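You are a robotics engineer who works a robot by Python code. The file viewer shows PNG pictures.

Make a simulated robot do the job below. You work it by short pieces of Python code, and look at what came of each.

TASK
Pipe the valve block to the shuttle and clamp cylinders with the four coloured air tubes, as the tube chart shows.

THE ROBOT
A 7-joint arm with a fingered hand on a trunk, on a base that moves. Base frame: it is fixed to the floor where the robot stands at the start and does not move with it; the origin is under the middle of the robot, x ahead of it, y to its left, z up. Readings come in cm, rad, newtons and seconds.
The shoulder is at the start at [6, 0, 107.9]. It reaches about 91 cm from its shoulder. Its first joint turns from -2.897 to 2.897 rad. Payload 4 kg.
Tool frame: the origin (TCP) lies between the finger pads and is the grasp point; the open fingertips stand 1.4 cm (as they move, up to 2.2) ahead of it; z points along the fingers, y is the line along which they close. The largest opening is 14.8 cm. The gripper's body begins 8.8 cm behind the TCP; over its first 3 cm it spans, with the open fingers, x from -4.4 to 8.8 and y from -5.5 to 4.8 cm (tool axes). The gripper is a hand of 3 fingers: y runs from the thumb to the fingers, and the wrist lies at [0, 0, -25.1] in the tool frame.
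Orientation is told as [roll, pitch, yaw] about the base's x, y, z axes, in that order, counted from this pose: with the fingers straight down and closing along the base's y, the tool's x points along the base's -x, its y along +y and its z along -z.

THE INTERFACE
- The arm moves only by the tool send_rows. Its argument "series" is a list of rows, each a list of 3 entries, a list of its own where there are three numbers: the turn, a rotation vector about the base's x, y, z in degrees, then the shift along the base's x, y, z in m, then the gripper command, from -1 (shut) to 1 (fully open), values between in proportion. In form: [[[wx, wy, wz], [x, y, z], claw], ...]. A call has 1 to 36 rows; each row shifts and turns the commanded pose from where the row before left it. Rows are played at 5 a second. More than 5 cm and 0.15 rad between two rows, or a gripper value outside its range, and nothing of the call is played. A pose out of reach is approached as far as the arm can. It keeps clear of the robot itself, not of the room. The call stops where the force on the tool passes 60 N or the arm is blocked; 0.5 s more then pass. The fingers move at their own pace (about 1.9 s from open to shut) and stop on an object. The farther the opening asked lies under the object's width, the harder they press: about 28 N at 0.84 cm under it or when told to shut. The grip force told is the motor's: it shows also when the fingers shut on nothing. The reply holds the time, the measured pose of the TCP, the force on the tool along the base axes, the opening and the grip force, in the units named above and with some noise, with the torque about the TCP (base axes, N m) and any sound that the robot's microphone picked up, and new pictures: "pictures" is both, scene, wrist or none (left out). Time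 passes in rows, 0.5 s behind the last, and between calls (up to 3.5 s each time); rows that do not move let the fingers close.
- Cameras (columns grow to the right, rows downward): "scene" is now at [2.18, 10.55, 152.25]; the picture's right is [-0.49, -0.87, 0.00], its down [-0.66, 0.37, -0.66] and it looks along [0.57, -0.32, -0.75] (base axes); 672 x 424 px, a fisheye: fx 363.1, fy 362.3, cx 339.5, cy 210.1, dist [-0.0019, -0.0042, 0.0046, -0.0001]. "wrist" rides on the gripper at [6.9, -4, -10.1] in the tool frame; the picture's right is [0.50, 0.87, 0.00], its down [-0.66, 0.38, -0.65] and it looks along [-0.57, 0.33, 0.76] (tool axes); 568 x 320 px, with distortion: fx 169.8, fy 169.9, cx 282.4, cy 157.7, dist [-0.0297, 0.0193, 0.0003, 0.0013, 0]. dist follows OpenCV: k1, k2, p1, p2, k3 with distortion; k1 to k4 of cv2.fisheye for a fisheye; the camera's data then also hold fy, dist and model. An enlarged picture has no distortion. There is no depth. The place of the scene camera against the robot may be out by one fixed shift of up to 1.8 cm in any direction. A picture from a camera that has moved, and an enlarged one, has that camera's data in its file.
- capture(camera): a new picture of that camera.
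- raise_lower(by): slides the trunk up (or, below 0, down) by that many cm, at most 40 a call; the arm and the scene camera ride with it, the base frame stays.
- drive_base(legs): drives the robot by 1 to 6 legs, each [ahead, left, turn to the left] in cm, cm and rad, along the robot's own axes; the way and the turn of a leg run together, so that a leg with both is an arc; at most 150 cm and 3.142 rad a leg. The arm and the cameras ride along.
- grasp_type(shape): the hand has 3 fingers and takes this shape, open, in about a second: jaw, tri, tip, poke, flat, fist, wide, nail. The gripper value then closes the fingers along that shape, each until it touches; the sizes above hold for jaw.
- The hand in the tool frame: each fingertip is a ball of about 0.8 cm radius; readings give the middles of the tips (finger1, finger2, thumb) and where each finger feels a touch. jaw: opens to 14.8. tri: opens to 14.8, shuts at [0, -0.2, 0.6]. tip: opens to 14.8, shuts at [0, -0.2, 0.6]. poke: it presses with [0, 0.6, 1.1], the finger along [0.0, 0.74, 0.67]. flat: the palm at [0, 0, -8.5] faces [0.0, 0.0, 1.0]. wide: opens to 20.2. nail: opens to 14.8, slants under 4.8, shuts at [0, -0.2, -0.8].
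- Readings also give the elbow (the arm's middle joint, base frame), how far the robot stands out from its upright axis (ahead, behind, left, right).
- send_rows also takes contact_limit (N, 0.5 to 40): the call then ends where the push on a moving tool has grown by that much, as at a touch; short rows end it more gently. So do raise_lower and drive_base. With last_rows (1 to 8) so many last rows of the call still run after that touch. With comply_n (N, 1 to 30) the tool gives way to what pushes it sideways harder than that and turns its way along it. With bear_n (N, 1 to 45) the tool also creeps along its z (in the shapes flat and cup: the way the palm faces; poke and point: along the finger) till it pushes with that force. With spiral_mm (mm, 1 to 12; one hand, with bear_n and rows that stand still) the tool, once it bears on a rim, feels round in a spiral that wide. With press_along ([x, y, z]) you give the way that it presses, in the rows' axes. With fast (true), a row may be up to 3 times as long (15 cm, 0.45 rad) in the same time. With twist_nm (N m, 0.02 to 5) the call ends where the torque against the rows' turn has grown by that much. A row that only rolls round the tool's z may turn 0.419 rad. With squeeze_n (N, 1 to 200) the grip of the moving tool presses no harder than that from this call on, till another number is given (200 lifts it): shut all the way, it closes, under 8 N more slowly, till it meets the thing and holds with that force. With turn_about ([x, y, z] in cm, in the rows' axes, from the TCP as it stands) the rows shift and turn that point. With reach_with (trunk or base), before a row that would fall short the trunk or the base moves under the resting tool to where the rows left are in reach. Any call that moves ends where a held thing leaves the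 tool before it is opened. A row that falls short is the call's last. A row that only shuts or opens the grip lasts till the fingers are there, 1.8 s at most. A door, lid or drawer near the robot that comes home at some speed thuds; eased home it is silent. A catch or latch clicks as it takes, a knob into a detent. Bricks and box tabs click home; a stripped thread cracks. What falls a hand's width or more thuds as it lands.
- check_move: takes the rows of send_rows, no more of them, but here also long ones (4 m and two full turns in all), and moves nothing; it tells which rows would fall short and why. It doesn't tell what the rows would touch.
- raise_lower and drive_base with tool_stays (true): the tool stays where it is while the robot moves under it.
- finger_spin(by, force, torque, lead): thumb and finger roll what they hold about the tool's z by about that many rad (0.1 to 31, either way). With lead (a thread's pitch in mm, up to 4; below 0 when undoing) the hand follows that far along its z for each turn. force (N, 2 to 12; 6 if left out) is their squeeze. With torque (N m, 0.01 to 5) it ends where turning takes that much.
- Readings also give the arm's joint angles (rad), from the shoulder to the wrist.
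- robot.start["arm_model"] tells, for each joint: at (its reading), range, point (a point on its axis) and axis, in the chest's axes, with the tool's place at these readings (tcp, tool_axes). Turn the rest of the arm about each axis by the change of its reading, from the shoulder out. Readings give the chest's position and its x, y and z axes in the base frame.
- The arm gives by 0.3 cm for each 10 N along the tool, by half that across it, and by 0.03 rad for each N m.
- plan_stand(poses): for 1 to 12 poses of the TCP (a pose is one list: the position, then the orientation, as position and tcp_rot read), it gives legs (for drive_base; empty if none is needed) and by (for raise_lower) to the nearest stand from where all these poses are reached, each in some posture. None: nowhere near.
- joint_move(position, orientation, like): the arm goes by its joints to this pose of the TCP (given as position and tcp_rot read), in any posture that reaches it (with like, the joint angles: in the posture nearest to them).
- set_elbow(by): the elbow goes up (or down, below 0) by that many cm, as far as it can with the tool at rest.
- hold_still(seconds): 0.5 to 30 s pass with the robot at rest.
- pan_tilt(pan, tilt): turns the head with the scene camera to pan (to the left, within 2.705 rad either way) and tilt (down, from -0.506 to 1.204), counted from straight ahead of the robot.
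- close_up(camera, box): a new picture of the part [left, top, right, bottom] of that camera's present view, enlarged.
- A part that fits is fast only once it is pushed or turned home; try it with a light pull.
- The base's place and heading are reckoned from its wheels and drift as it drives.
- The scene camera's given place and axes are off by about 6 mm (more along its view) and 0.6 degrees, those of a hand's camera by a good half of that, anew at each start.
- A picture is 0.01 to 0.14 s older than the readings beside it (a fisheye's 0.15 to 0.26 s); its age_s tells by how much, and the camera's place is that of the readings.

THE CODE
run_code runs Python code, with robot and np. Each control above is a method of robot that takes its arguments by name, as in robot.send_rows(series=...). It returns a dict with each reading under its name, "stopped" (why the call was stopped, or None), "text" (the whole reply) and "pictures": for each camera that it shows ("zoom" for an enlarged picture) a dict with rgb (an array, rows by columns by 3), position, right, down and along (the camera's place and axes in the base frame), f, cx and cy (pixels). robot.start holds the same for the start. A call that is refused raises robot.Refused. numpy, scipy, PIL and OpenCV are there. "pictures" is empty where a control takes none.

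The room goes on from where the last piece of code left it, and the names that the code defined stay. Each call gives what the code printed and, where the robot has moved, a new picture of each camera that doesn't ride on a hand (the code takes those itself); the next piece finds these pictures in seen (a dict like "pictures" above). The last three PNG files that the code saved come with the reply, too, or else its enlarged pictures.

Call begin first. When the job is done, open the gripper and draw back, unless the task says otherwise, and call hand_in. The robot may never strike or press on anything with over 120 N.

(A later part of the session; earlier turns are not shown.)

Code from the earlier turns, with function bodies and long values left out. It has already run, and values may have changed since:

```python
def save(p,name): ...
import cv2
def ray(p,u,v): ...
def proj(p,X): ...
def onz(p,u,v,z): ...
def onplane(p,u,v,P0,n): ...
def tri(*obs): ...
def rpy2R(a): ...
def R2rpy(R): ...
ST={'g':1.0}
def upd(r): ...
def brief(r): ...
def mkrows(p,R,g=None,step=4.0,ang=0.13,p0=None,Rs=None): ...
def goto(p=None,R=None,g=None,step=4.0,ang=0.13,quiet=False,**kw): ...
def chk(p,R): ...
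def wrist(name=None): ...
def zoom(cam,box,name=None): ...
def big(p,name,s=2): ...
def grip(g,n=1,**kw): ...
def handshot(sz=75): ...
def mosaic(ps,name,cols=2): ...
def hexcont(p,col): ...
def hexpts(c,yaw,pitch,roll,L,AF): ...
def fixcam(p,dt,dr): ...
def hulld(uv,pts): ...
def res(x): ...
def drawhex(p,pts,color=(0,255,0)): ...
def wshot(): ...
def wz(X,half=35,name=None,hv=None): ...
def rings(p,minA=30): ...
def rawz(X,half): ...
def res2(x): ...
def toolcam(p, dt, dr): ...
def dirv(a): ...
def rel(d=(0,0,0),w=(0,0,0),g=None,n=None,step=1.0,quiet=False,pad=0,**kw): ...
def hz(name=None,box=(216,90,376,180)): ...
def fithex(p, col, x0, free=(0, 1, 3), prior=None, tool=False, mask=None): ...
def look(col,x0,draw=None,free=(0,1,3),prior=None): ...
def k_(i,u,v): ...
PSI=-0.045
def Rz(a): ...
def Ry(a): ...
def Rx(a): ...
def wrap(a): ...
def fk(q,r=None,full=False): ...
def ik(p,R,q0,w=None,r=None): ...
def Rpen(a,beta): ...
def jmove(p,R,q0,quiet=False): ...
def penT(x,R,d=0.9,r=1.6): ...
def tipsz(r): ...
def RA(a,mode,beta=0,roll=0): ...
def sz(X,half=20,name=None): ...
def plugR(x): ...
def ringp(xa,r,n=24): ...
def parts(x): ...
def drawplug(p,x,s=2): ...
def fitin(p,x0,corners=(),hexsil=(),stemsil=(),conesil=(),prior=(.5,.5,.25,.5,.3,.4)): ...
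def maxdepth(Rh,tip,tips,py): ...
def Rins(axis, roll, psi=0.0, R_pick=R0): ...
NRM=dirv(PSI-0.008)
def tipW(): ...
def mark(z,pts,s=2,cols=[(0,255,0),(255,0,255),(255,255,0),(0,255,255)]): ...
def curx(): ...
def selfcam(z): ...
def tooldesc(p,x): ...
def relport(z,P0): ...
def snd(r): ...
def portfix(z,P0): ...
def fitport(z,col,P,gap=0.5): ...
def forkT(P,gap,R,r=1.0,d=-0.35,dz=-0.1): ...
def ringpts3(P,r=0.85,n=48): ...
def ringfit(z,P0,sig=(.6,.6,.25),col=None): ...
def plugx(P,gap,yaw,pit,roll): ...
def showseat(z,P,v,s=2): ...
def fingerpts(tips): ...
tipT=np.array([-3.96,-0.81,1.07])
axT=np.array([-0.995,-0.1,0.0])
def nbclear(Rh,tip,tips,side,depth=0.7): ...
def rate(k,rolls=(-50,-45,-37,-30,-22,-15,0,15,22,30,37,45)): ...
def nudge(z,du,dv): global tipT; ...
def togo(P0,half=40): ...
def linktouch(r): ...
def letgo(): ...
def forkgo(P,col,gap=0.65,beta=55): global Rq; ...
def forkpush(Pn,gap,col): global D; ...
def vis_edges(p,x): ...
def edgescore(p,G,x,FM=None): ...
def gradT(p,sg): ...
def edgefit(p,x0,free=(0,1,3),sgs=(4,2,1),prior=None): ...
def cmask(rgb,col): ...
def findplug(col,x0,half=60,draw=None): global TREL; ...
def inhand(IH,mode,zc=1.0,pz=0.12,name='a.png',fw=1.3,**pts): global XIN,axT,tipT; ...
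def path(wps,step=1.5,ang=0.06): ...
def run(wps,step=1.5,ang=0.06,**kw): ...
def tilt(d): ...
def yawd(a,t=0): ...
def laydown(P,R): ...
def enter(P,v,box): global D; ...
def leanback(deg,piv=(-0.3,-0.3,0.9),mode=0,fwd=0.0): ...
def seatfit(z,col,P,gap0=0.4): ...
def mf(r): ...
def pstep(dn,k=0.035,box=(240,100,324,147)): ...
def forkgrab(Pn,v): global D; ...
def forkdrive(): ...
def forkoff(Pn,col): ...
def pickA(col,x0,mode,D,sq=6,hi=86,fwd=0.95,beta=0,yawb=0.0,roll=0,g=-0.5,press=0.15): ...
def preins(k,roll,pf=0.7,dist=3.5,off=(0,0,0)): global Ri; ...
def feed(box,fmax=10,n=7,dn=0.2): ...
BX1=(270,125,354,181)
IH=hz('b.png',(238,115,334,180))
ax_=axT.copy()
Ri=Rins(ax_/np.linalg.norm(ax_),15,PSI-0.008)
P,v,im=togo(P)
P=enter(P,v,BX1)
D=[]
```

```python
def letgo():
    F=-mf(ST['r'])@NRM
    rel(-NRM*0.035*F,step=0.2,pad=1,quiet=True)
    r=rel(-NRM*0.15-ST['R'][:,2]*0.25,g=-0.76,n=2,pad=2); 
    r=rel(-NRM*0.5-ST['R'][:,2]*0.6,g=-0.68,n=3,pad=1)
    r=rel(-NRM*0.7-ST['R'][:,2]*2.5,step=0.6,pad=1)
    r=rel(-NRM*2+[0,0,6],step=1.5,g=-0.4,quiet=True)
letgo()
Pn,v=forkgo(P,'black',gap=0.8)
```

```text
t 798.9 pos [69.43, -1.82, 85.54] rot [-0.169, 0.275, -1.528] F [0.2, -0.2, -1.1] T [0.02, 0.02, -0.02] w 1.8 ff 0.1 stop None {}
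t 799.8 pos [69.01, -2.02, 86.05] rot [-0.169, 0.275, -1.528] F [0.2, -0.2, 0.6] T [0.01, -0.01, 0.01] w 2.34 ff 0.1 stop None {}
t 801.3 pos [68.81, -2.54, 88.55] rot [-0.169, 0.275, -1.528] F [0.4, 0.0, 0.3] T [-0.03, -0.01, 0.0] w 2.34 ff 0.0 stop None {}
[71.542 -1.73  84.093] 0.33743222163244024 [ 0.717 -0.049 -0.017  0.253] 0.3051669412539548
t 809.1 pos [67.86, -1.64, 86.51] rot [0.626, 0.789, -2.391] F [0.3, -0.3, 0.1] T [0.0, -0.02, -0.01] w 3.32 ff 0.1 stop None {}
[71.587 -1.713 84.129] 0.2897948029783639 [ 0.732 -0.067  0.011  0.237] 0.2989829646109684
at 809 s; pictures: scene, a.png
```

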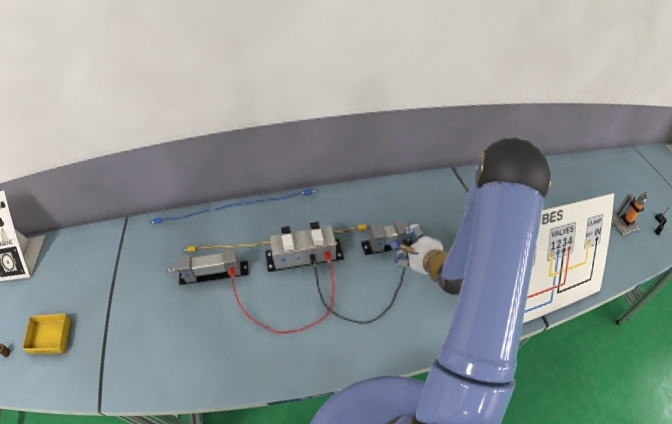

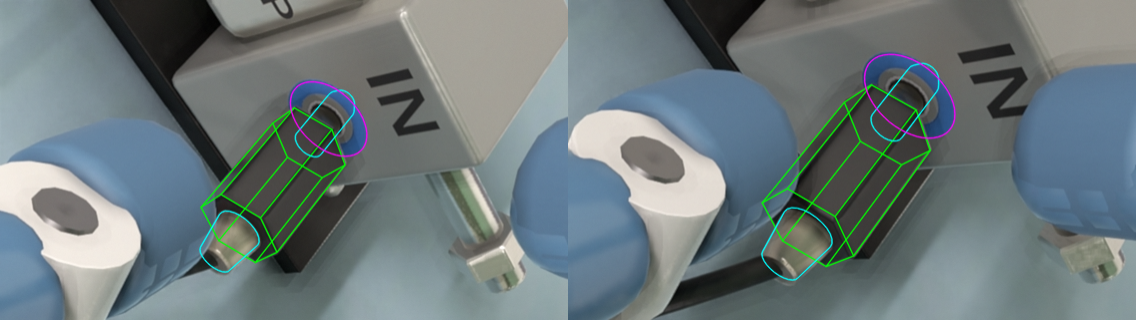

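```python
forkgrab(Pn,v)
ok=forkdrive(); print(ok)
if ok: forkoff(Pn,'black')
else: mosaic([cv2.resize(d,(568,320)) for d in D[-4:]],'a.png')
```

```text
off [0.003 0.05  0.037]
t 811.0 pos [67.83, -1.38, 84.94] rot [0.626, 0.789, -2.392] F [0.3, -0.9, -0.2] T [0.01, 0.01, 0.03] w 3.32 ff 0.0 stop None {}
t 814.6 pos [67.79, -1.35, 84.95] rot [0.628, 0.791, -2.393] F [-2.8, -0.4, 2.4] T [0.0, -0.05, -0.01] w 0.84 ff 5.6 stop None {'touch': [[0.91, 0.42, 1.46], [-0.65, 0.23, 0.92], [-0.14, -0.62, 0.78]]}
[[1.0, 0.58, 0.5], [-0.86, 0.51, 0.43], [-0.01, -1.13, 0.54]] [-2.85, 0.03, 2.23]
[67.89, -1.54, 84.82] [-6.01, 0.08, 1.16] [[0.9, 0.56, 0.46], [-1.05, 0.54, 0.55], [0.05, -1.14, 0.61]] 5.4 [] None
[68.01, -1.48, 85.03] [-9.96, 1.09, 1.6] [[0.9, 0.56, 0.46], [-1.05, 0.54, 0.55], [0.05, -1.14, 0.61]] 5.2 [] None
[68.09, -1.55, 85.15] [-11.38, 1.41, 1.3] [[0.83, 0.48, 0.52], [-1.05, 0.54, 0.55], [0.05, -1.14, 0.61]] 4.9 [] None
[68.47, -1.54, 85.06] [-9.77, 0.68, 1.15] [[0.83, 0.48, 0.52], [-1.02, 0.45, 0.54], [0.05, -1.14, 0.61]] 5.1 ['heard: snap'] None
[68.52, -1.57, 85.08] [-10.44, 0.94, 0.98] [[0.83, 0.48, 0.52], [-1.02, 0.45, 0.54], [0.05, -1.14, 0.61]] 5.2 [] None
True
[68.42, -1.51, 85.08] [-0.72, -0.31, 0.34] [[0.83, 0.48, 0.52], [-1.05, 0.55, 0.53], [0.04, -1.04, 0.53]] 5.1 [] None
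[68.12, -1.46, 85.13] [3.06, -0.32, 2.3] [[0.47, 0.38, 0.35], [-0.9, 0.54, 0.59], [0.0, -0.6, 0.48]] 14.9 [] None
seat [71.597 -1.806 84.222] 0.32589397862028563 [ 0.103 -0.079 -0.01   0.074] 0.2722074609592553
at 829 s; pictures: scene, a.png
```

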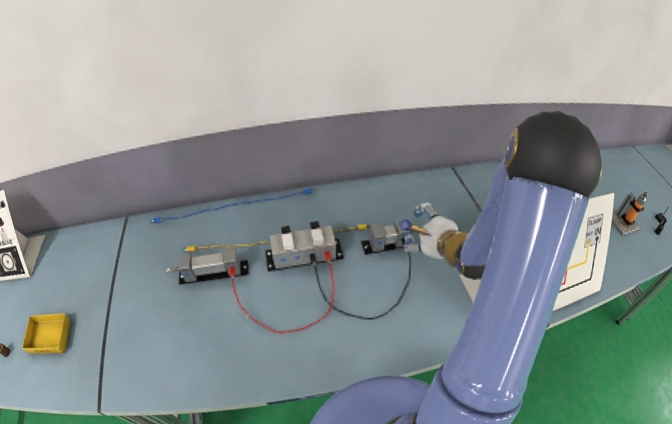

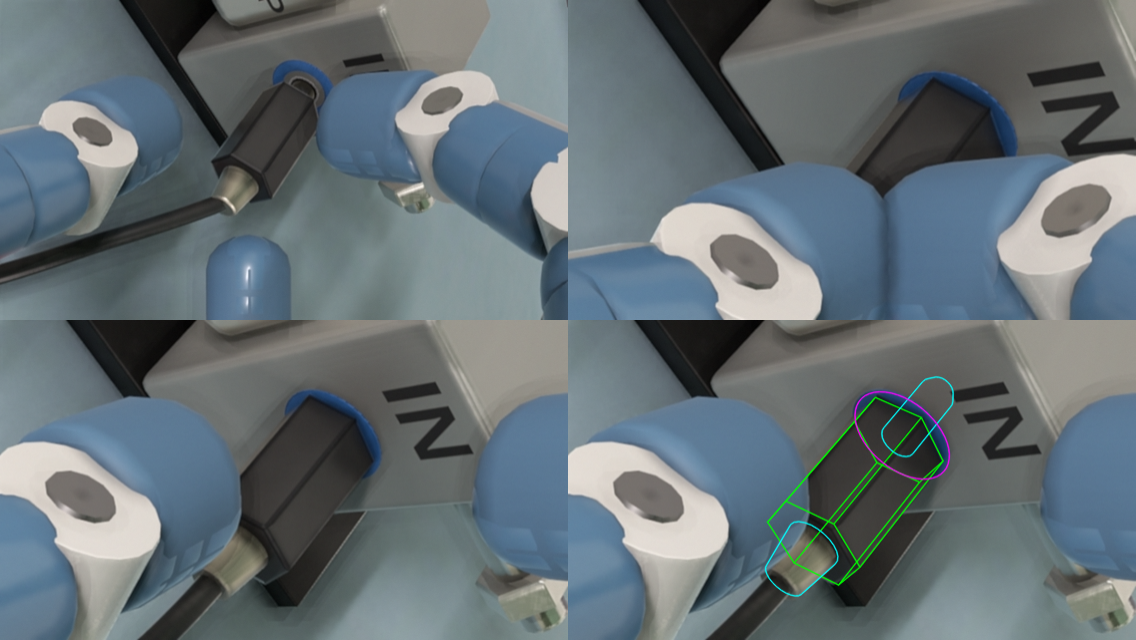

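```python
jmove([62,15,108],RA(0.8,0),[0,0.4,0,1.6,0,1.0,-2.0])
r=upd(robot.drive_base(legs=[[0,15,0],[17.5,14,0]])); brief(r); print(r['robot x, y, heading'],r['trunk travel left (down, up)'])
Rd=Ry(-np.radians(20))@rpy2R([0,0,0])
goto([93,62,95],Rd,g=0,quiet=True); rel(pad=2,quiet=True); print(ST['r']['joint angles'])
w=wshot(); big(w,'a.png')
```

```text
t 832.9 pos [62.01, 14.99, 107.97] rot [-0.001, 0.001, 0.801] F [-0.2, 0.5, -0.3] T [-0.02, 0.02, 0.02] w 4.44 ff 0.1 stop None {}
[ 0.058  0.326  0.003  1.737 -0.001  1.079 -2.447] [0.087, 0.328, 0.042, 1.735, -0.017, 1.077, -2.435]
t 836.0 pos [80.0, 43.87, 108.1] rot [-0.002, 0.001, 0.797] F [-0.9, 0.1, -0.1] T [0.04, -0.01, -0.01] w 4.44 ff 0.0 stop None {}
[30.01, 47.9, -0.026] [-58.0, 1.0]
[-0.428, 0.721, -0.161, 1.597, 0.005, 0.496, -1.276]
at 839 s; pictures: scene, a.png
```

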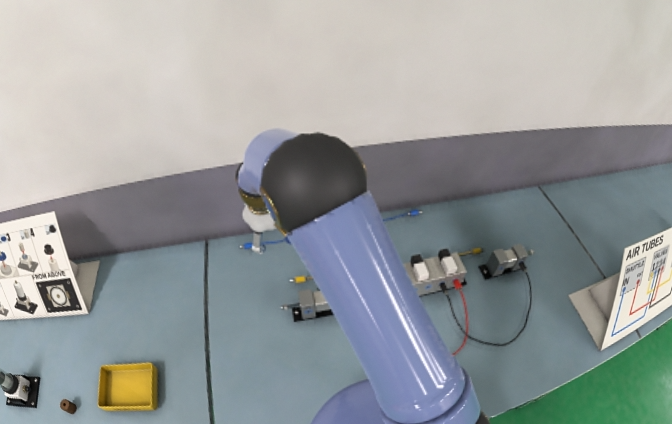

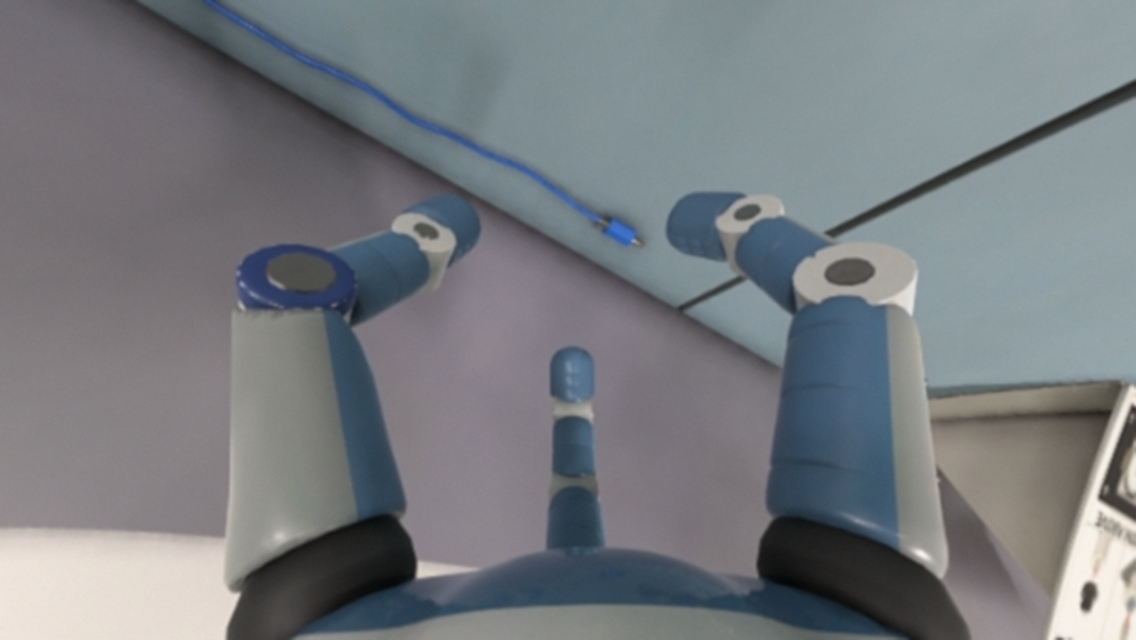

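```python
for uv in[(620,232),(597,220),(550,187),(520,167),(450,137)]: print(onz(w,uv[0]/2-.25,uv[1]/2-.25,80.3))
print('wall',onz(w,680/2,310/2,80.05),onz(w,560/2,243/2,80.05))
Q=onz(w,560/2-.25,194/2-.25,80.35)
T=Q-Rd@np.array([0.35,0.2,0.6]); print(Q,T)
goto([T[0]-1,T[1],88],Rd,g=-0.93,quiet=True); grip(-0.93,2)
goto([T[0],T[1],84],Rd,quiet=True,contact_limit=4)
r=rel([0,0,-3],step=0.2,contact_limit=2.5)
r=rel([-7,0,0],step=0.4,pad=1)
rel([0,3,6],g=-0.1,quiet=True,pad=2)
w=wshot(); big(w,'a.png')
```

```text
[101.768  68.802  80.3  ]
[101.861  66.521  80.3  ]
[101.31   61.811  80.3  ]
[101.074  59.157  80.3  ]
[101.822  53.951  80.3  ]
wall [107.224  80.991  80.05 ] [106.552  65.469  80.05 ]
[101.379  62.747  80.35 ] [101.503  62.547  81.034]
t 846.1 pos [101.31, 62.47, 81.56] rot [0.002, -0.354, -0.002] F [0.3, -0.6, 0.8] T [-0.03, 0.0, -0.02] w 0.7 ff 0.1 stop stopped in row 14: the force on the tool changed by as much as was asked; the commanded pose now lies on the row's line, as far along as the tool got {'touch': [[1.01, -0.06, 1.5], None, None]}
t 850.2 pos [94.34, 62.61, 81.71] rot [0.0, -0.358, 0.001] F [0.3, 1.0, 3.7] T [-0.02, -0.02, 0.03] w 0.46 ff 0.1 stop None {'touch': [[0.96, 0.0, 1.51], None, None]}
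at 852 s; pictures: scene, a.png
```

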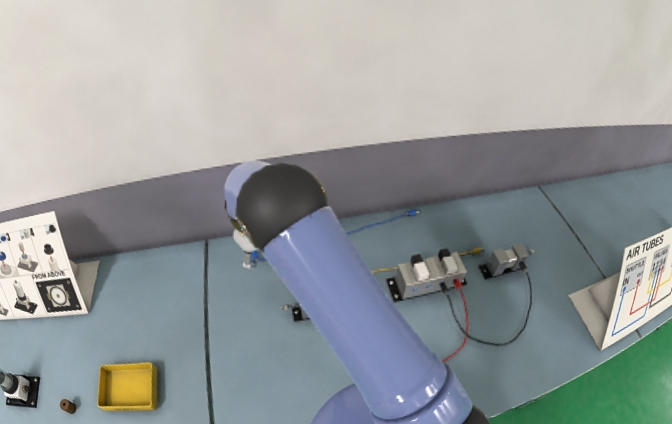

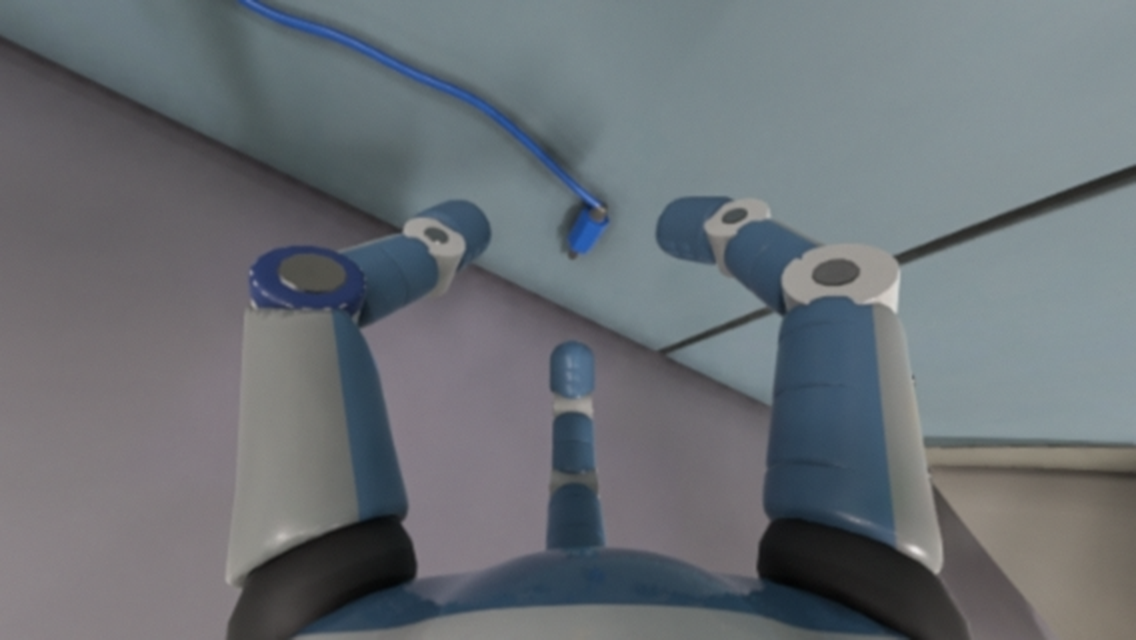

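```python
for uv in[(587,232),(572,257),(598,208),(560,174),(520,136),(480,104)]: print(onz(w,uv[0]/2-.25,uv[1]/2-.25,80.4))
def drag(Q,d,R=None,tipoff=(0,0,0.6),press=2.5):
    R=rpy2R([0,0,0]) if R is None else R
    T=Q-R@np.array(tipoff)
    goto([T[0],T[1],86],R,g=-0.93,quiet=True); grip(-0.93,2)
    goto([T[0],T[1],83.3],R,quiet=True,contact_limit=4)
    r=rel([0,0,-2.2],step=0.2,contact_limit=press,quiet=True)
    for d_ in np.atleast_2d(d): r=rel(d_,step=0.4,pad=1)
    rel([0,0,6],g=-0.2,quiet=True,pad=2)
Q=onz(w,556/2-.25,170/2-.25,80.35)
drag(Q,[-5,0,0],Rd,(0.35,0.2,0.6))
goto([92,66,88],rpy2R([0,0,0]),quiet=True); rel(pad=2,quiet=True)
w=wshot(); big(w,'a.png')
```

```text
[98.31  67.391 80.4  ]
[100.801  67.772  80.4  ]
[96.434 66.939 80.4  ]
[95.791 64.243 80.4  ]
[95.104 61.762 80.4  ]
[94.763 59.709 80.4  ]
t 857.4 pos [95.73, 63.79, 81.99] rot [0.003, -0.346, 0.003] F [0.3, -1.2, 1.4] T [0.0, 0.01, 0.02] w 0.54 ff 0.1 stop stopped in row 9: the force on the tool changed by as much as was asked; the commanded pose now lies on the row's line, as far along as the tool got {}
t 860.4 pos [90.79, 64.02, 81.9] rot [0.003, -0.348, 0.005] F [0.6, 0.6, 2.3] T [-0.04, 0.0, 0.04] w 0.54 ff 0.1 stop None {}
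at 864 s; pictures: scene, a.png
```

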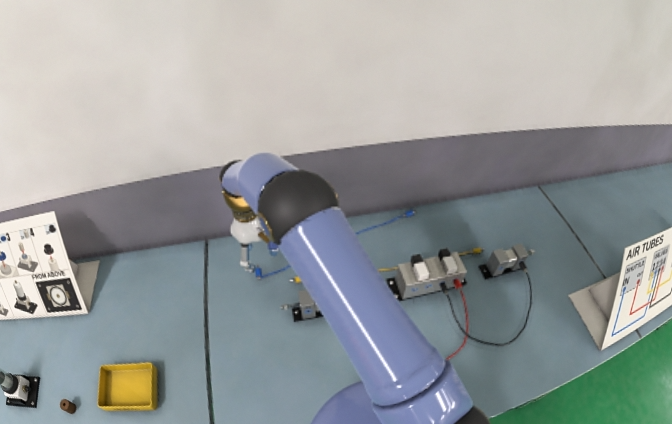

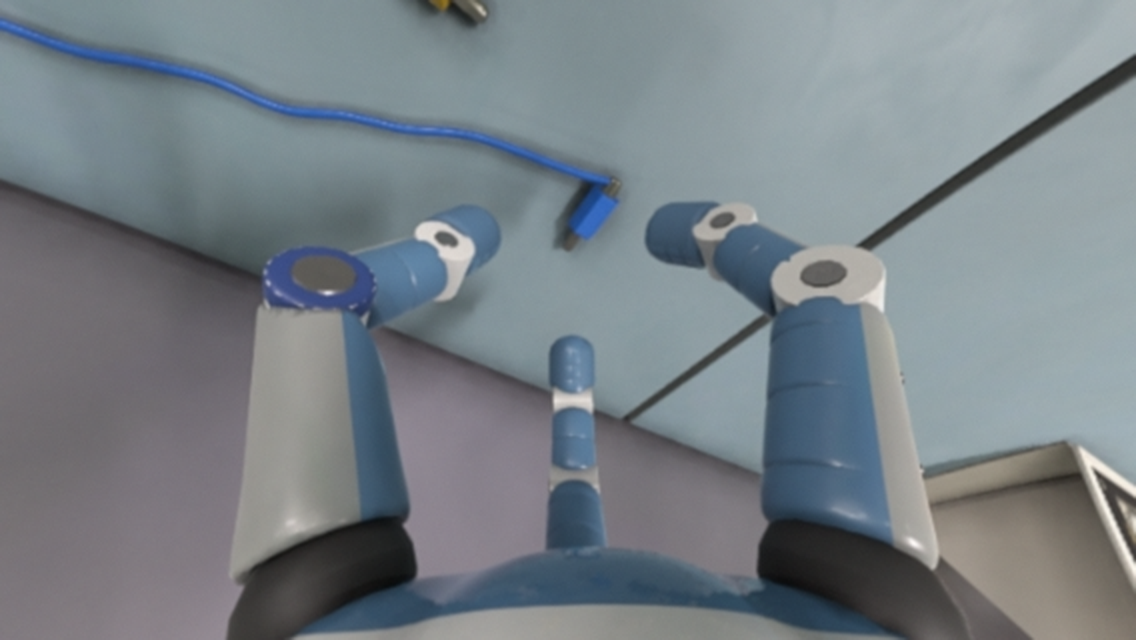

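```python
X=onz(w,593/2-.25,212/2-.25,80.75); a=onz(w,568/2,247/2,80.75)-X; a=np.arctan2(a[1],a[0]); print(X,a)
D=[]
goto([X[0],X[1],87],RA(a,0),g=-0.5,quiet=True); rel(pad=1,quiet=True)
x=findplug('blue',[*X,a,0,0],draw=D)
x=pickA('blue',x,0,D,fwd=0.2,sq=9)
r=rel([0,0,3],step=0.4,pad=8); print(r['fingertips']); IH=hz(None,(232,115,328,180)); D.append(IH['rgb'])
mosaic([cv2.resize(d,(568,320)) for d in D[1:]],'a.png')
```

```text
[91.566 67.048 80.75 ] -0.018001942217877348
plug [91.603 66.989 80.75  -0.061] err 0.32 in tool [ 0.08  -0.174  6.518]
plug [91.657 67.024 80.75  -0.061] err 0.32 in tool [0.023 0.05  5.293]
plug [91.615 67.035 80.75  -0.061] err 0.31 in tool [ 0.005 -0.172  2.684]
plug [91.556 67.017 80.75  -0.055] err 0.32 in tool [-0.115 -0.521  1.056]
  corr [-0.093 -0.122  0.   ] fwd now 0.11
plug [91.567 66.95  80.75  -0.053] err 0.32 in tool [-0.102 -0.459  0.935]
  corr [-0.102 -0.059  0.   ] fwd now 0.10
t 873.0 pos [91.25, 67.53, 81.48] rot [-0.003, 0.001, -0.06] F [-0.2, -0.8, 0.9] T [-0.01, 0.02, 0.01] w 3.73 ff 0.1 stop stopped in row 5: the force on the tool changed by as much as was asked; the commanded pose now lies on the row's line, as far along as the tool got {'touch': [[2.09, 1.57, 1.49], None, None]}
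t 877.3 pos [91.22, 67.44, 81.49] rot [-0.003, 0.0, -0.063] F [0.4, -0.1, 6.1] T [-0.02, -0.01, -0.01] w 1.89 ff 5.1 stop None {'touch': [[0.98, 0.34, 0.64], [-0.98, 0.18, 0.79], [-0.13, -1.11, 0.83]]}
[[1.13, 0.76, 0.43], [-1.11, 0.78, 0.46], [0.03, -1.56, 0.52]] [81.06 81.03 80.97] [0.45, -0.53, 6.59]
t 880.6 pos [91.18, 67.45, 84.24] rot [-0.003, 0.001, -0.059] F [-0.3, -0.2, -0.3] T [-0.03, 0.02, 0.02] w 1.55 ff 6.4 stop None {'touch': [[0.86, 0.14, 1.0], [-0.83, 0.17, 1.2], [-0.13, -0.92, 0.84]]}
[[0.91, 0.73, 0.35], [-0.95, 0.74, 0.44], [-0.04, -1.42, 0.44]]
at 881 s; pictures: scene, a.png
```

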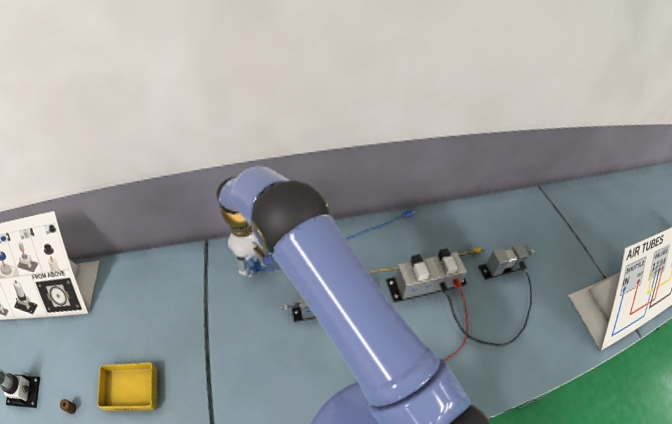

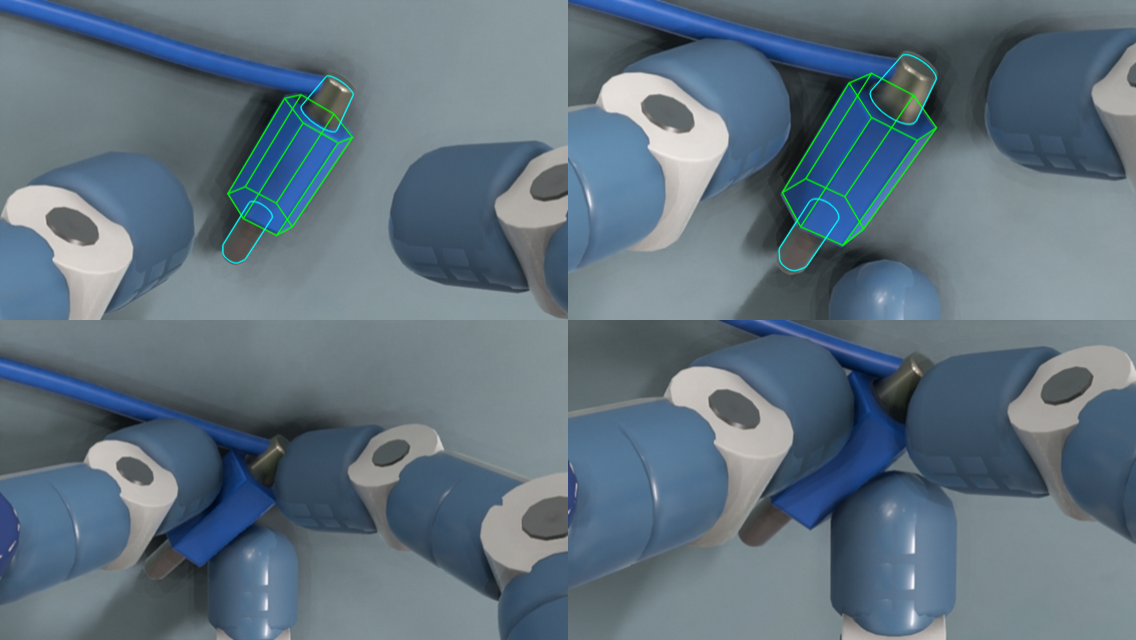

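```python
print(ST['r']['text'])
s=robot.capture(camera='scene')['pictures']['scene']
w=wshot()
from PIL import Image
Image.fromarray(s['rgb']).resize((1344,848),Image.LANCZOS).save('a.png')
Image.fromarray(w['rgb']).resize((1136,640),Image.LANCZOS).save('b.png')
```

```text
clock: 880.6
position: [91.18, 67.45, 84.24]
tcp_rot: [-0.003, 0.001, -0.059]
force: [-0.3, -0.2, -0.3]
mean force: [0.09, -0.14, -0.11]
wrist_torque: [-0.03, 0.02, 0.02]
grip_width: 1.55
finger_force: 6.4
shape: jaw
fingertips: [[0.91, 0.73, 0.35], [-0.95, 0.74, 0.44], [-0.04, -1.42, 0.44]]
touch: [[0.86, 0.14, 1.0], [-0.83, 0.17, 1.2], [-0.13, -0.92, 0.84]]
joint angles: [-0.393, 1.089, -0.045, 1.157, 0.049, 0.899, -1.192]
elbow: [65.24, 58.73, 126.54]
joints allow a turn about the tool's z of: [4.712, -2.269]
trunk travel left (down, up): [-57.9, 1.1]
robot x, y, heading: [29.99, 47.88, -0.026]
stands out: [66.5, 34.3, 32.1, 32.7]
chest position: [29.78, 47.65, 114.3]
chest axes: [[0.9997, -0.0238, -0.0001], [0.0238, 0.9997, -0.0001], [0.0001, 0.0001, 1.0]]
head pan, tilt: [-0.25, 0.798]
at 881 s; pictures: a.png, b.png
```

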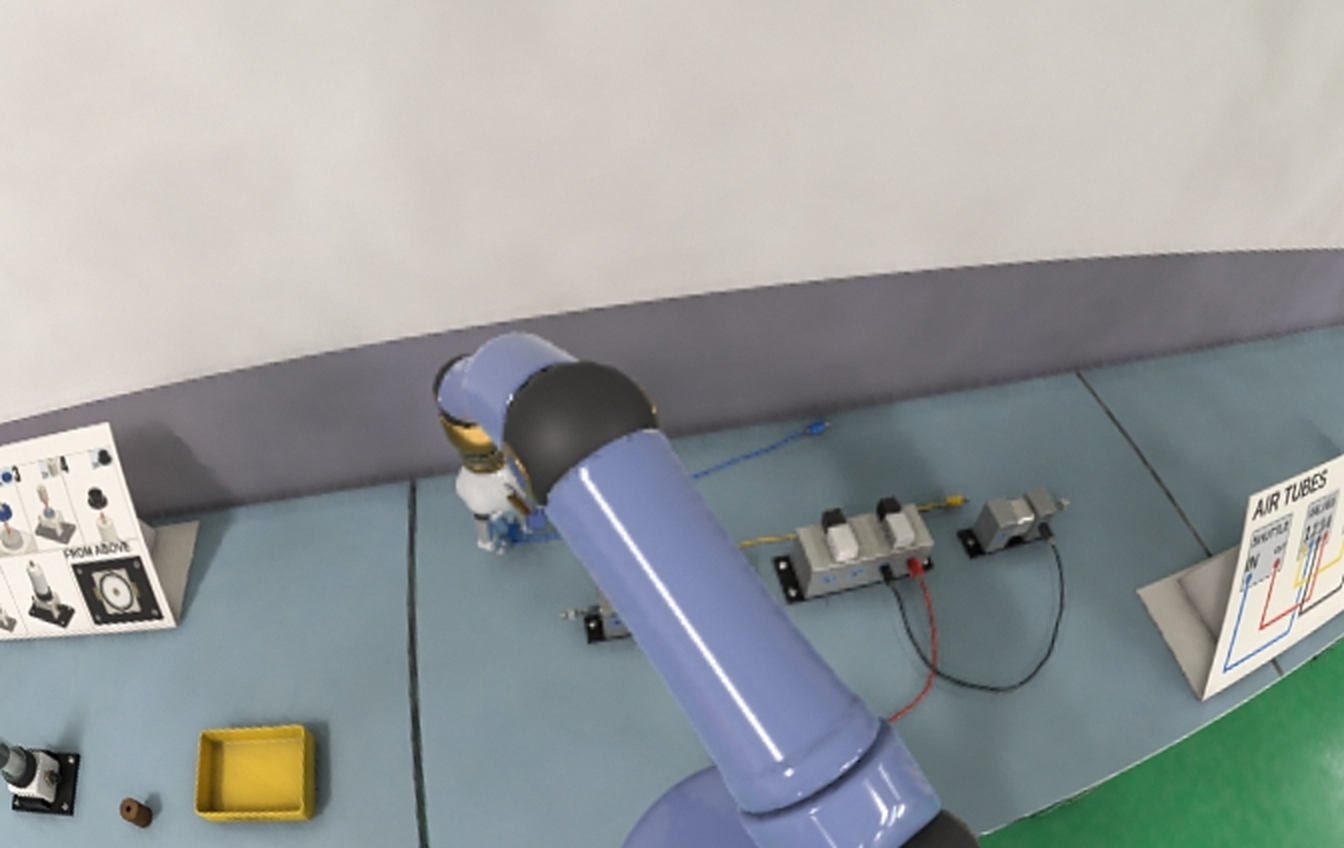

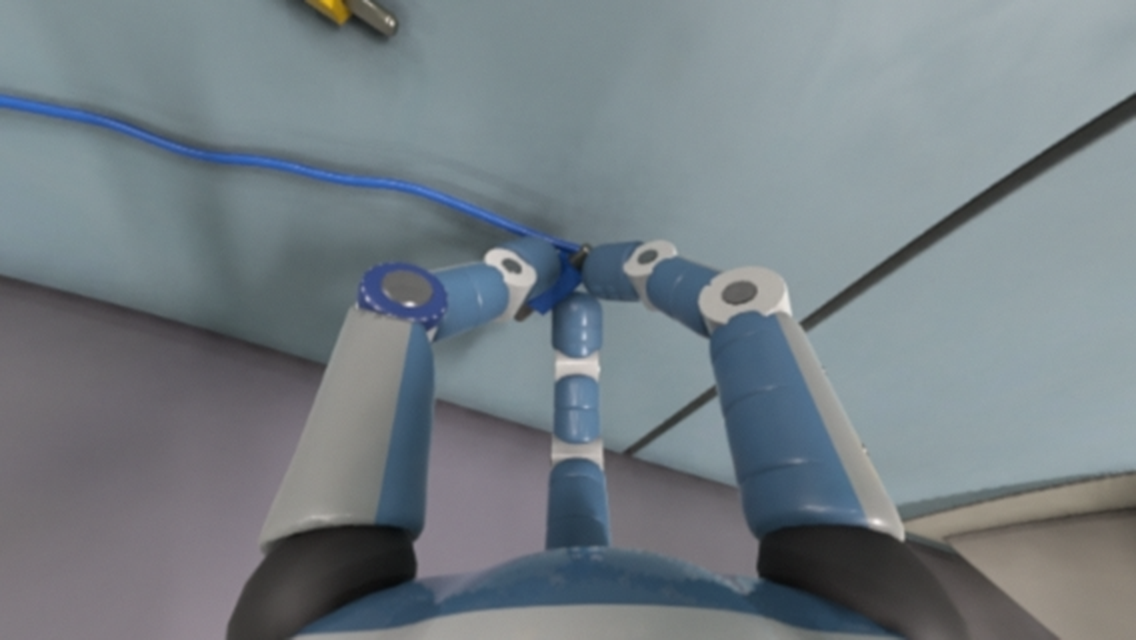

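```python
Rb=ST['R'].copy()
d=np.radians
wps=[((92,63,96),Ry(d(-5))@Rb),((93,49,112),Ry(d(-20))@Rb),((95,32,126),Ry(d(-40))@Rb),((95,24,137),Ry(d(-55))@Rb),((93,21,146),Ry(d(-60))@Rb)]
rows=path(wps,step=6,ang=0.3)
print(len(rows)); r=robot.check_move(series=rows); print(r['text'])
z=sz(np.array([101,20,80.7]),30,'a.png')
```

```text
16
every row is in reach
fingertips at the last pose, as now bent (base frame): [[92.9, 21.7, 145.1], [93.8, 21.6, 146.7], [93.4, 19.6, 145.7]]
at 881 s; pictures: scene, a.png
```

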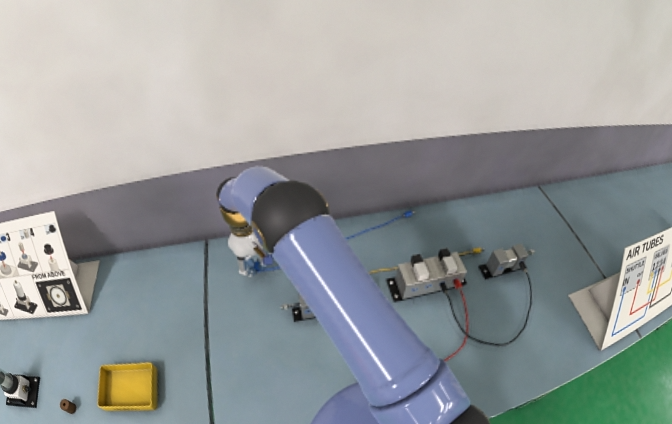

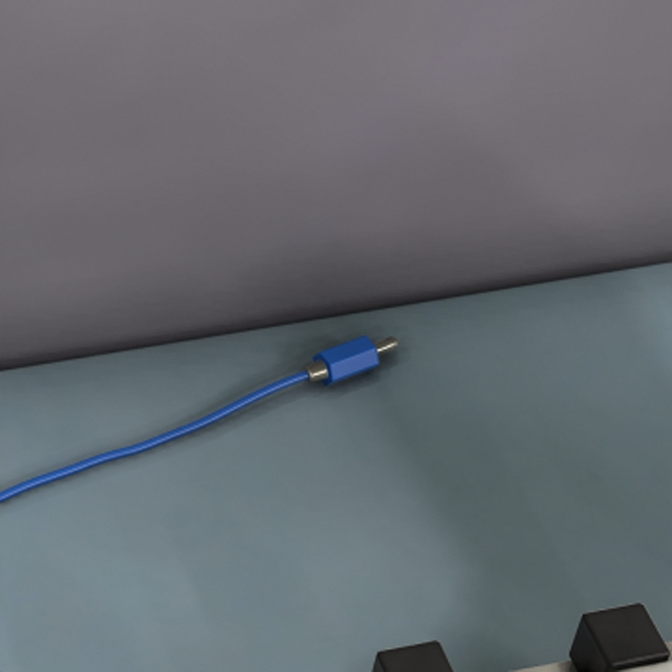

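```python
r=run(wps[:3],step=1.5,ang=0.05)
print(r['fingertips'],r['touch'])
big(wshot(),'b.png')
```

```text
t 889.6 pos [95.09, 32.14, 126.11] rot [0.057, -0.696, -0.084] F [0.2, 0.2, 0.1] T [0.0, -0.02, -0.02] w 1.63 ff 6.5 stop None {'touch': [[0.9, 0.17, 1.13], [-1.01, 0.25, 1.17], [-0.05, -1.06, 0.79]]}
[0.311, 0.298, -0.01, 1.391, 0.316, 0.808, -1.995] [48.27, 42.98, 145.54]
[[0.98, 0.7, 0.39], [-0.99, 0.76, 0.42], [-0.04, -1.42, 0.44]] [[0.9, 0.17, 1.13], [-1.01, 0.25, 1.17], [-0.05, -1.06, 0.79]]
at 890 s; pictures: scene, b.png
```

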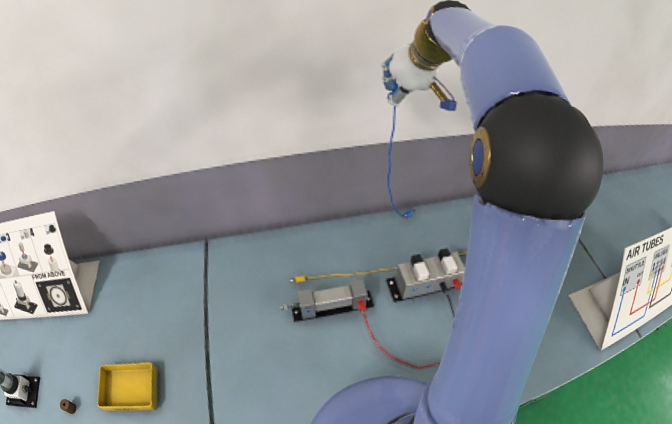

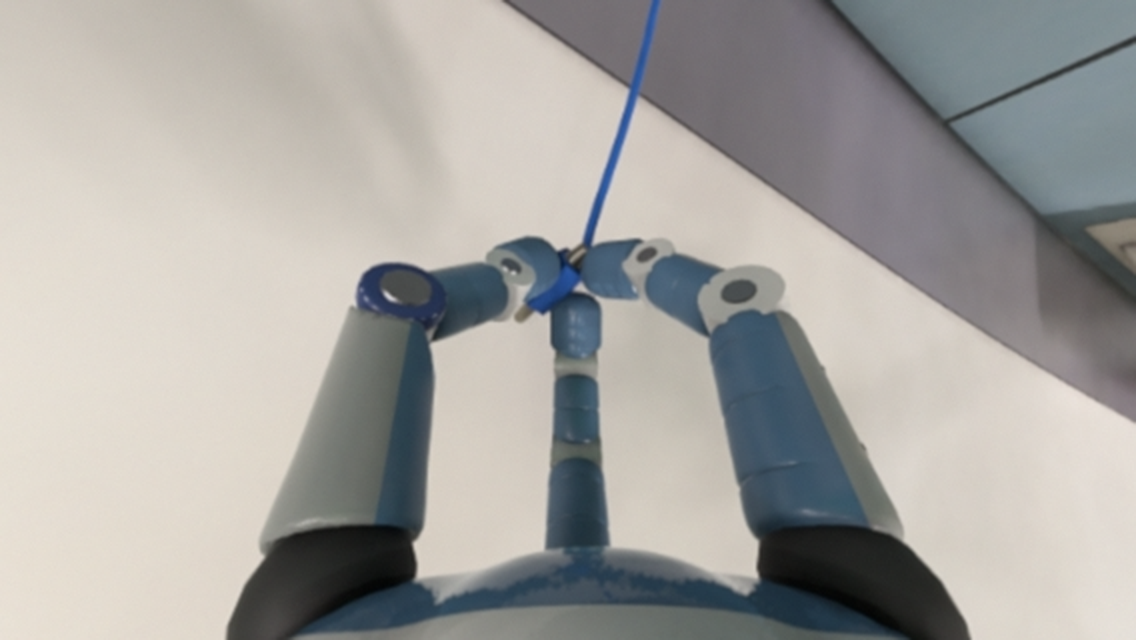

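```python
r=run(wps[3:],step=1.0,ang=0.04)
r=upd(robot.hold_still(seconds=1.5))
print(r['fingertips'],r['touch'])
big(wshot(),'b.png')
```

```text
t 895.9 pos [92.86, 20.93, 146.11] rot [0.099, -1.044, -0.118] F [-0.1, 0.9, -0.9] T [0.01, 0.0, -0.03] w 1.64 ff 6.2 stop None {'touch': [[0.89, 0.1, 1.11], [-1.01, 0.16, 1.15], [-0.08, -0.84, 0.83]]}
[0.586, 0.342, -0.051, 0.904, 0.66, 1.052, -2.229] [47.51, 38.99, 144.76]
[[0.98, 0.7, 0.39], [-0.99, 0.76, 0.42], [-0.04, -1.42, 0.44]] [[0.85, 0.16, 1.03], [-1.01, 0.18, 1.21], [-0.08, -0.86, 0.78]]
at 898 s; pictures: scene, b.png
```

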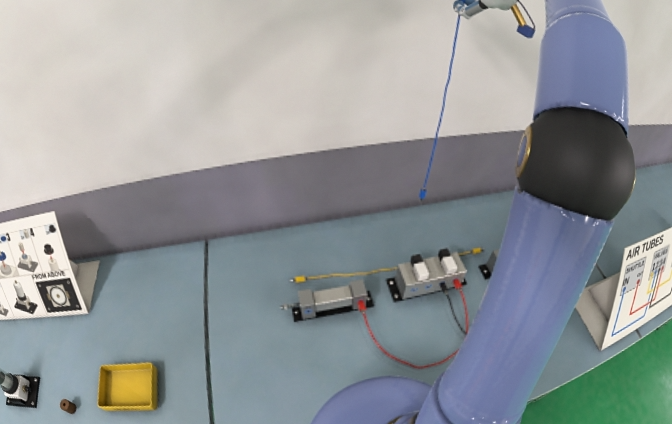

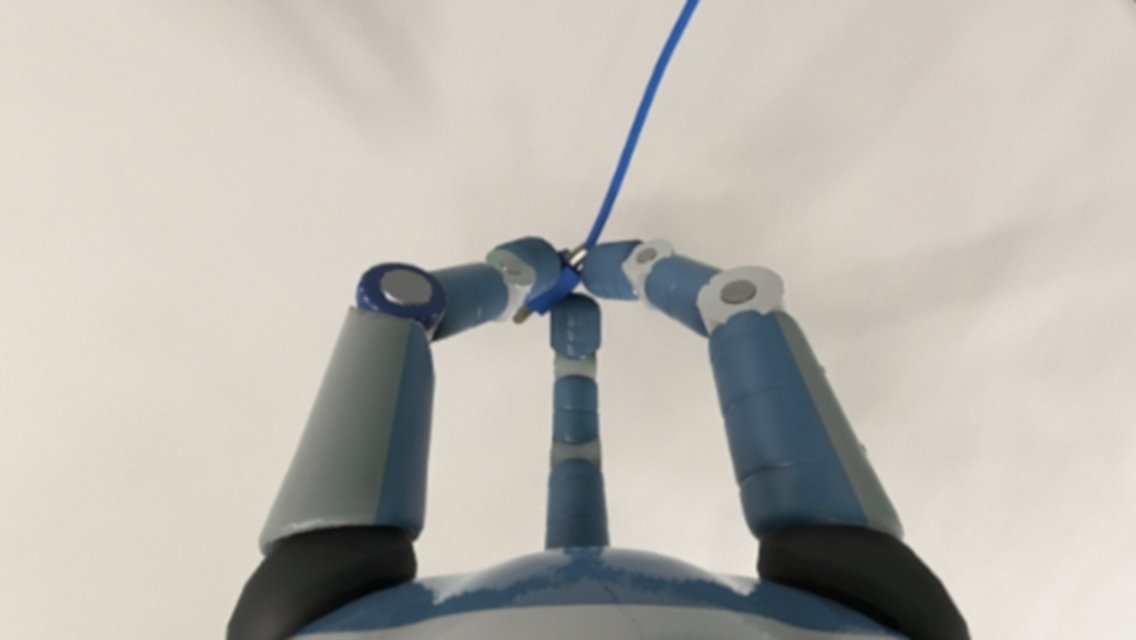

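```python
r=upd(robot.drive_base(legs=[[-20.0,-5.5,0.0]])); brief(r); print(r['robot x, y, heading'])
Rh=Ry(d(-55))@Rb
wp=[((66,35,146),Rh),((60,60,143),Rh)]
print(robot.check_move(series=path(wp,8,0.3))['text'])
```

```text
t 900.6 pos [72.95, 16.09, 146.05] rot [0.097, -1.045, -0.116] F [0.2, -0.3, -1.0] T [-0.01, 0.05, 0.0] w 1.71 ff 7.9 stop None {'touch': [[0.64, 0.18, 0.65], [-1.0, 0.27, 1.19], [-0.07, -0.87, 0.76]]}
[9.89, 42.85, -0.021]
every row is in reach
fingertips at the last pose, as now bent (base frame): [[59.7, 60.7, 142.1], [60.8, 60.7, 143.6], [60.3, 58.7, 142.7]]
at 902 s; pictures: scene
```

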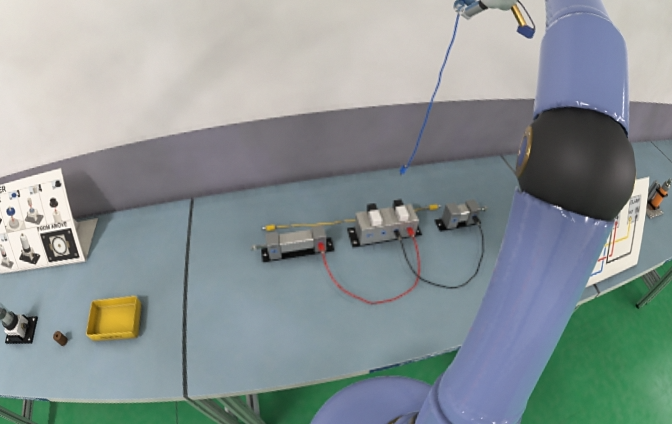

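```python
r=run(wp,step=1.2,ang=0.04)
r=upd(robot.hold_still(seconds=4))
print(r['fingertips'],r['touch'])
big(wshot(),'b.png')
```

```text
t 914.5 pos [59.95, 60.2, 142.96] rot [0.084, -0.956, -0.104] F [-0.1, -0.7, -0.6] T [0.0, -0.03, 0.01] w 1.69 ff 6.3 stop None {'touch': [[0.42, 0.2, 0.72], [-1.06, 0.24, 1.18], [-0.18, -0.83, 0.66]]}
[0.307, -0.241, 0.742, 1.559, -0.29, 0.899, -0.958] [11.35, 46.59, 147.67]
[[0.78, 0.65, 0.4], [-0.99, 0.76, 0.42], [-0.04, -1.42, 0.44]] [[0.51, 0.18, 0.83], [-1.0, 0.15, 1.18], [-0.26, -0.91, 0.78]]
at 919 s; pictures: scene, b.png
```

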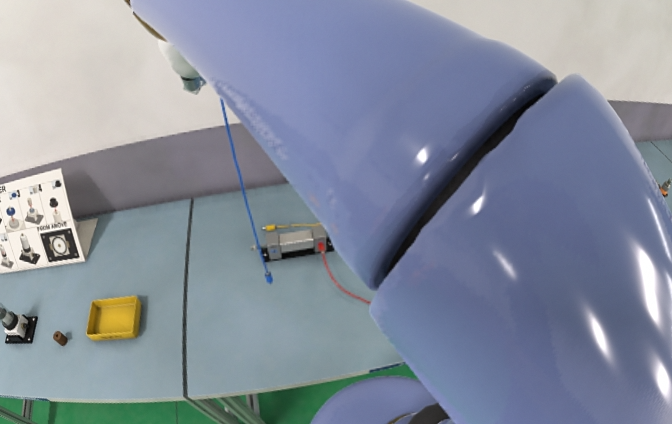

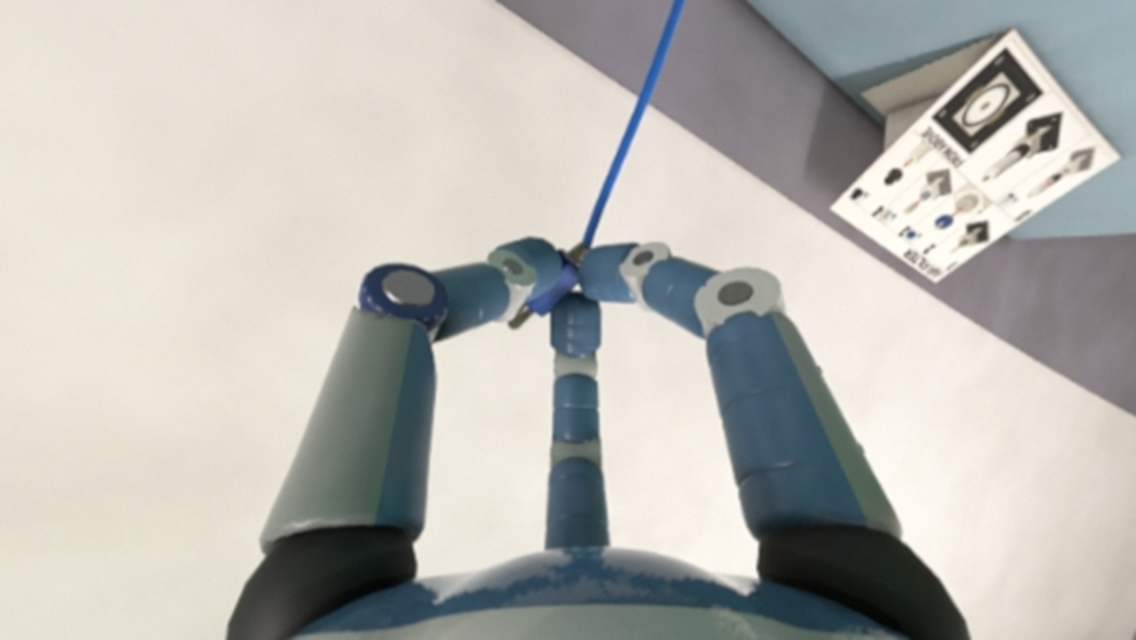

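```python
wp1=[((61,59,134),Ry(d(-45))@Rb),((60,59,130.5),Ry(d(-42))@Rb),((52,57.5,123),Ry(d(-32))@Rb)]
wp2=[((46,48,111.5),Ry(d(-20))@Rb),((46.5,38,101.5),Ry(d(-8))@Rb),((52,31,92.5),Rb),((60,29.5,86),Rb)]
print(robot.check_move(series=path(wp1+wp2,6,0.3))['text'])
r=run(wp1,step=0.9,ang=0.04)
print(r['fingertips'],r['touch'])
big(wshot(),'b.png')
```

```text
every row is in reach
fingertips at the last pose, as now bent (base frame): [[59.2, 30.1, 85.7], [61.0, 30.1, 85.7], [59.9, 28.1, 85.6]]
t 925.1 pos [51.8, 57.3, 123.08] rot [0.034, -0.556, -0.068] F [0.3, 0.0, -0.2] T [-0.02, -0.02, -0.03] w 1.54 ff 6.0 stop None {'touch': [[0.55, 0.26, 0.81], [-1.05, 0.27, 1.25], [-0.15, -0.83, 0.74]]}
[0.204, -0.335, 0.614, 2.049, -0.033, 0.853, -1.084] [8.07, 46.7, 147.36]
[[0.87, 0.66, 0.34], [-0.97, 0.78, 0.5], [0.0, -1.28, 0.54]] [[0.55, 0.26, 0.81], [-1.05, 0.27, 1.25], [-0.15, -0.83, 0.74]]
at 926 s; pictures: scene, b.png
```

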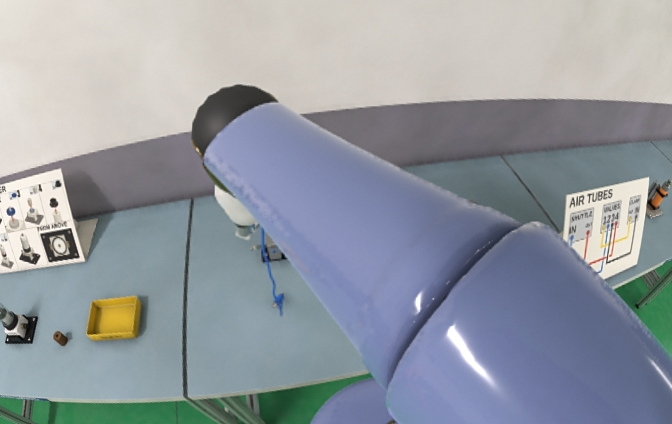

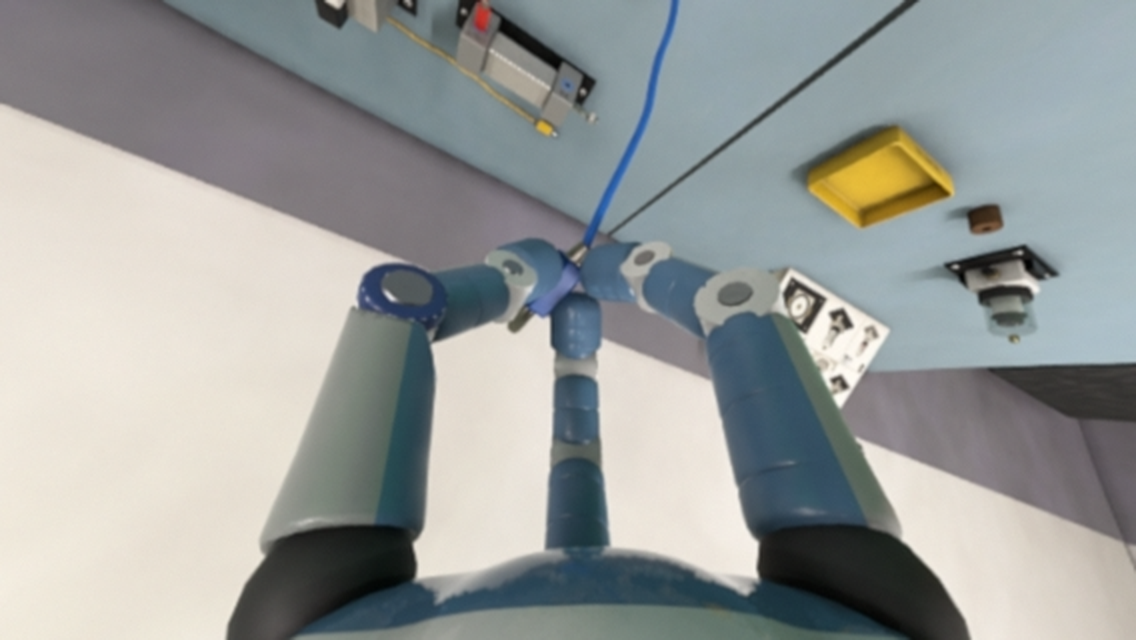

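```python
z=sz(np.array([58,58,80.7]),28,'a.png')
r=run(wp2,step=1.0,ang=0.04)
print(r['fingertips'],r['touch'])
big(wshot(),'b.png')
```

```text
t 938.1 pos [60.22, 29.44, 85.91] rot [-0.009, 0.003, -0.063] F [0.0, -0.1, 0.7] T [0.03, 0.0, -0.02] w 1.55 ff 6.5 stop None {'touch': [[0.37, 0.41, 0.89], [-1.01, 0.21, 1.25], [-0.28, -0.81, 0.72]]}
[0.3, 0.757, 0.049, 1.813, -0.079, 0.571, -1.728] [40.09, 34.75, 136.33]
[[0.74, 0.63, 0.35], [-1.03, 0.76, 0.43], [0.0, -1.28, 0.54]] [[0.37, 0.41, 0.89], [-1.01, 0.21, 1.25], [-0.28, -0.81, 0.72]]
at 938 s; pictures: scene, a.png, b.png
```

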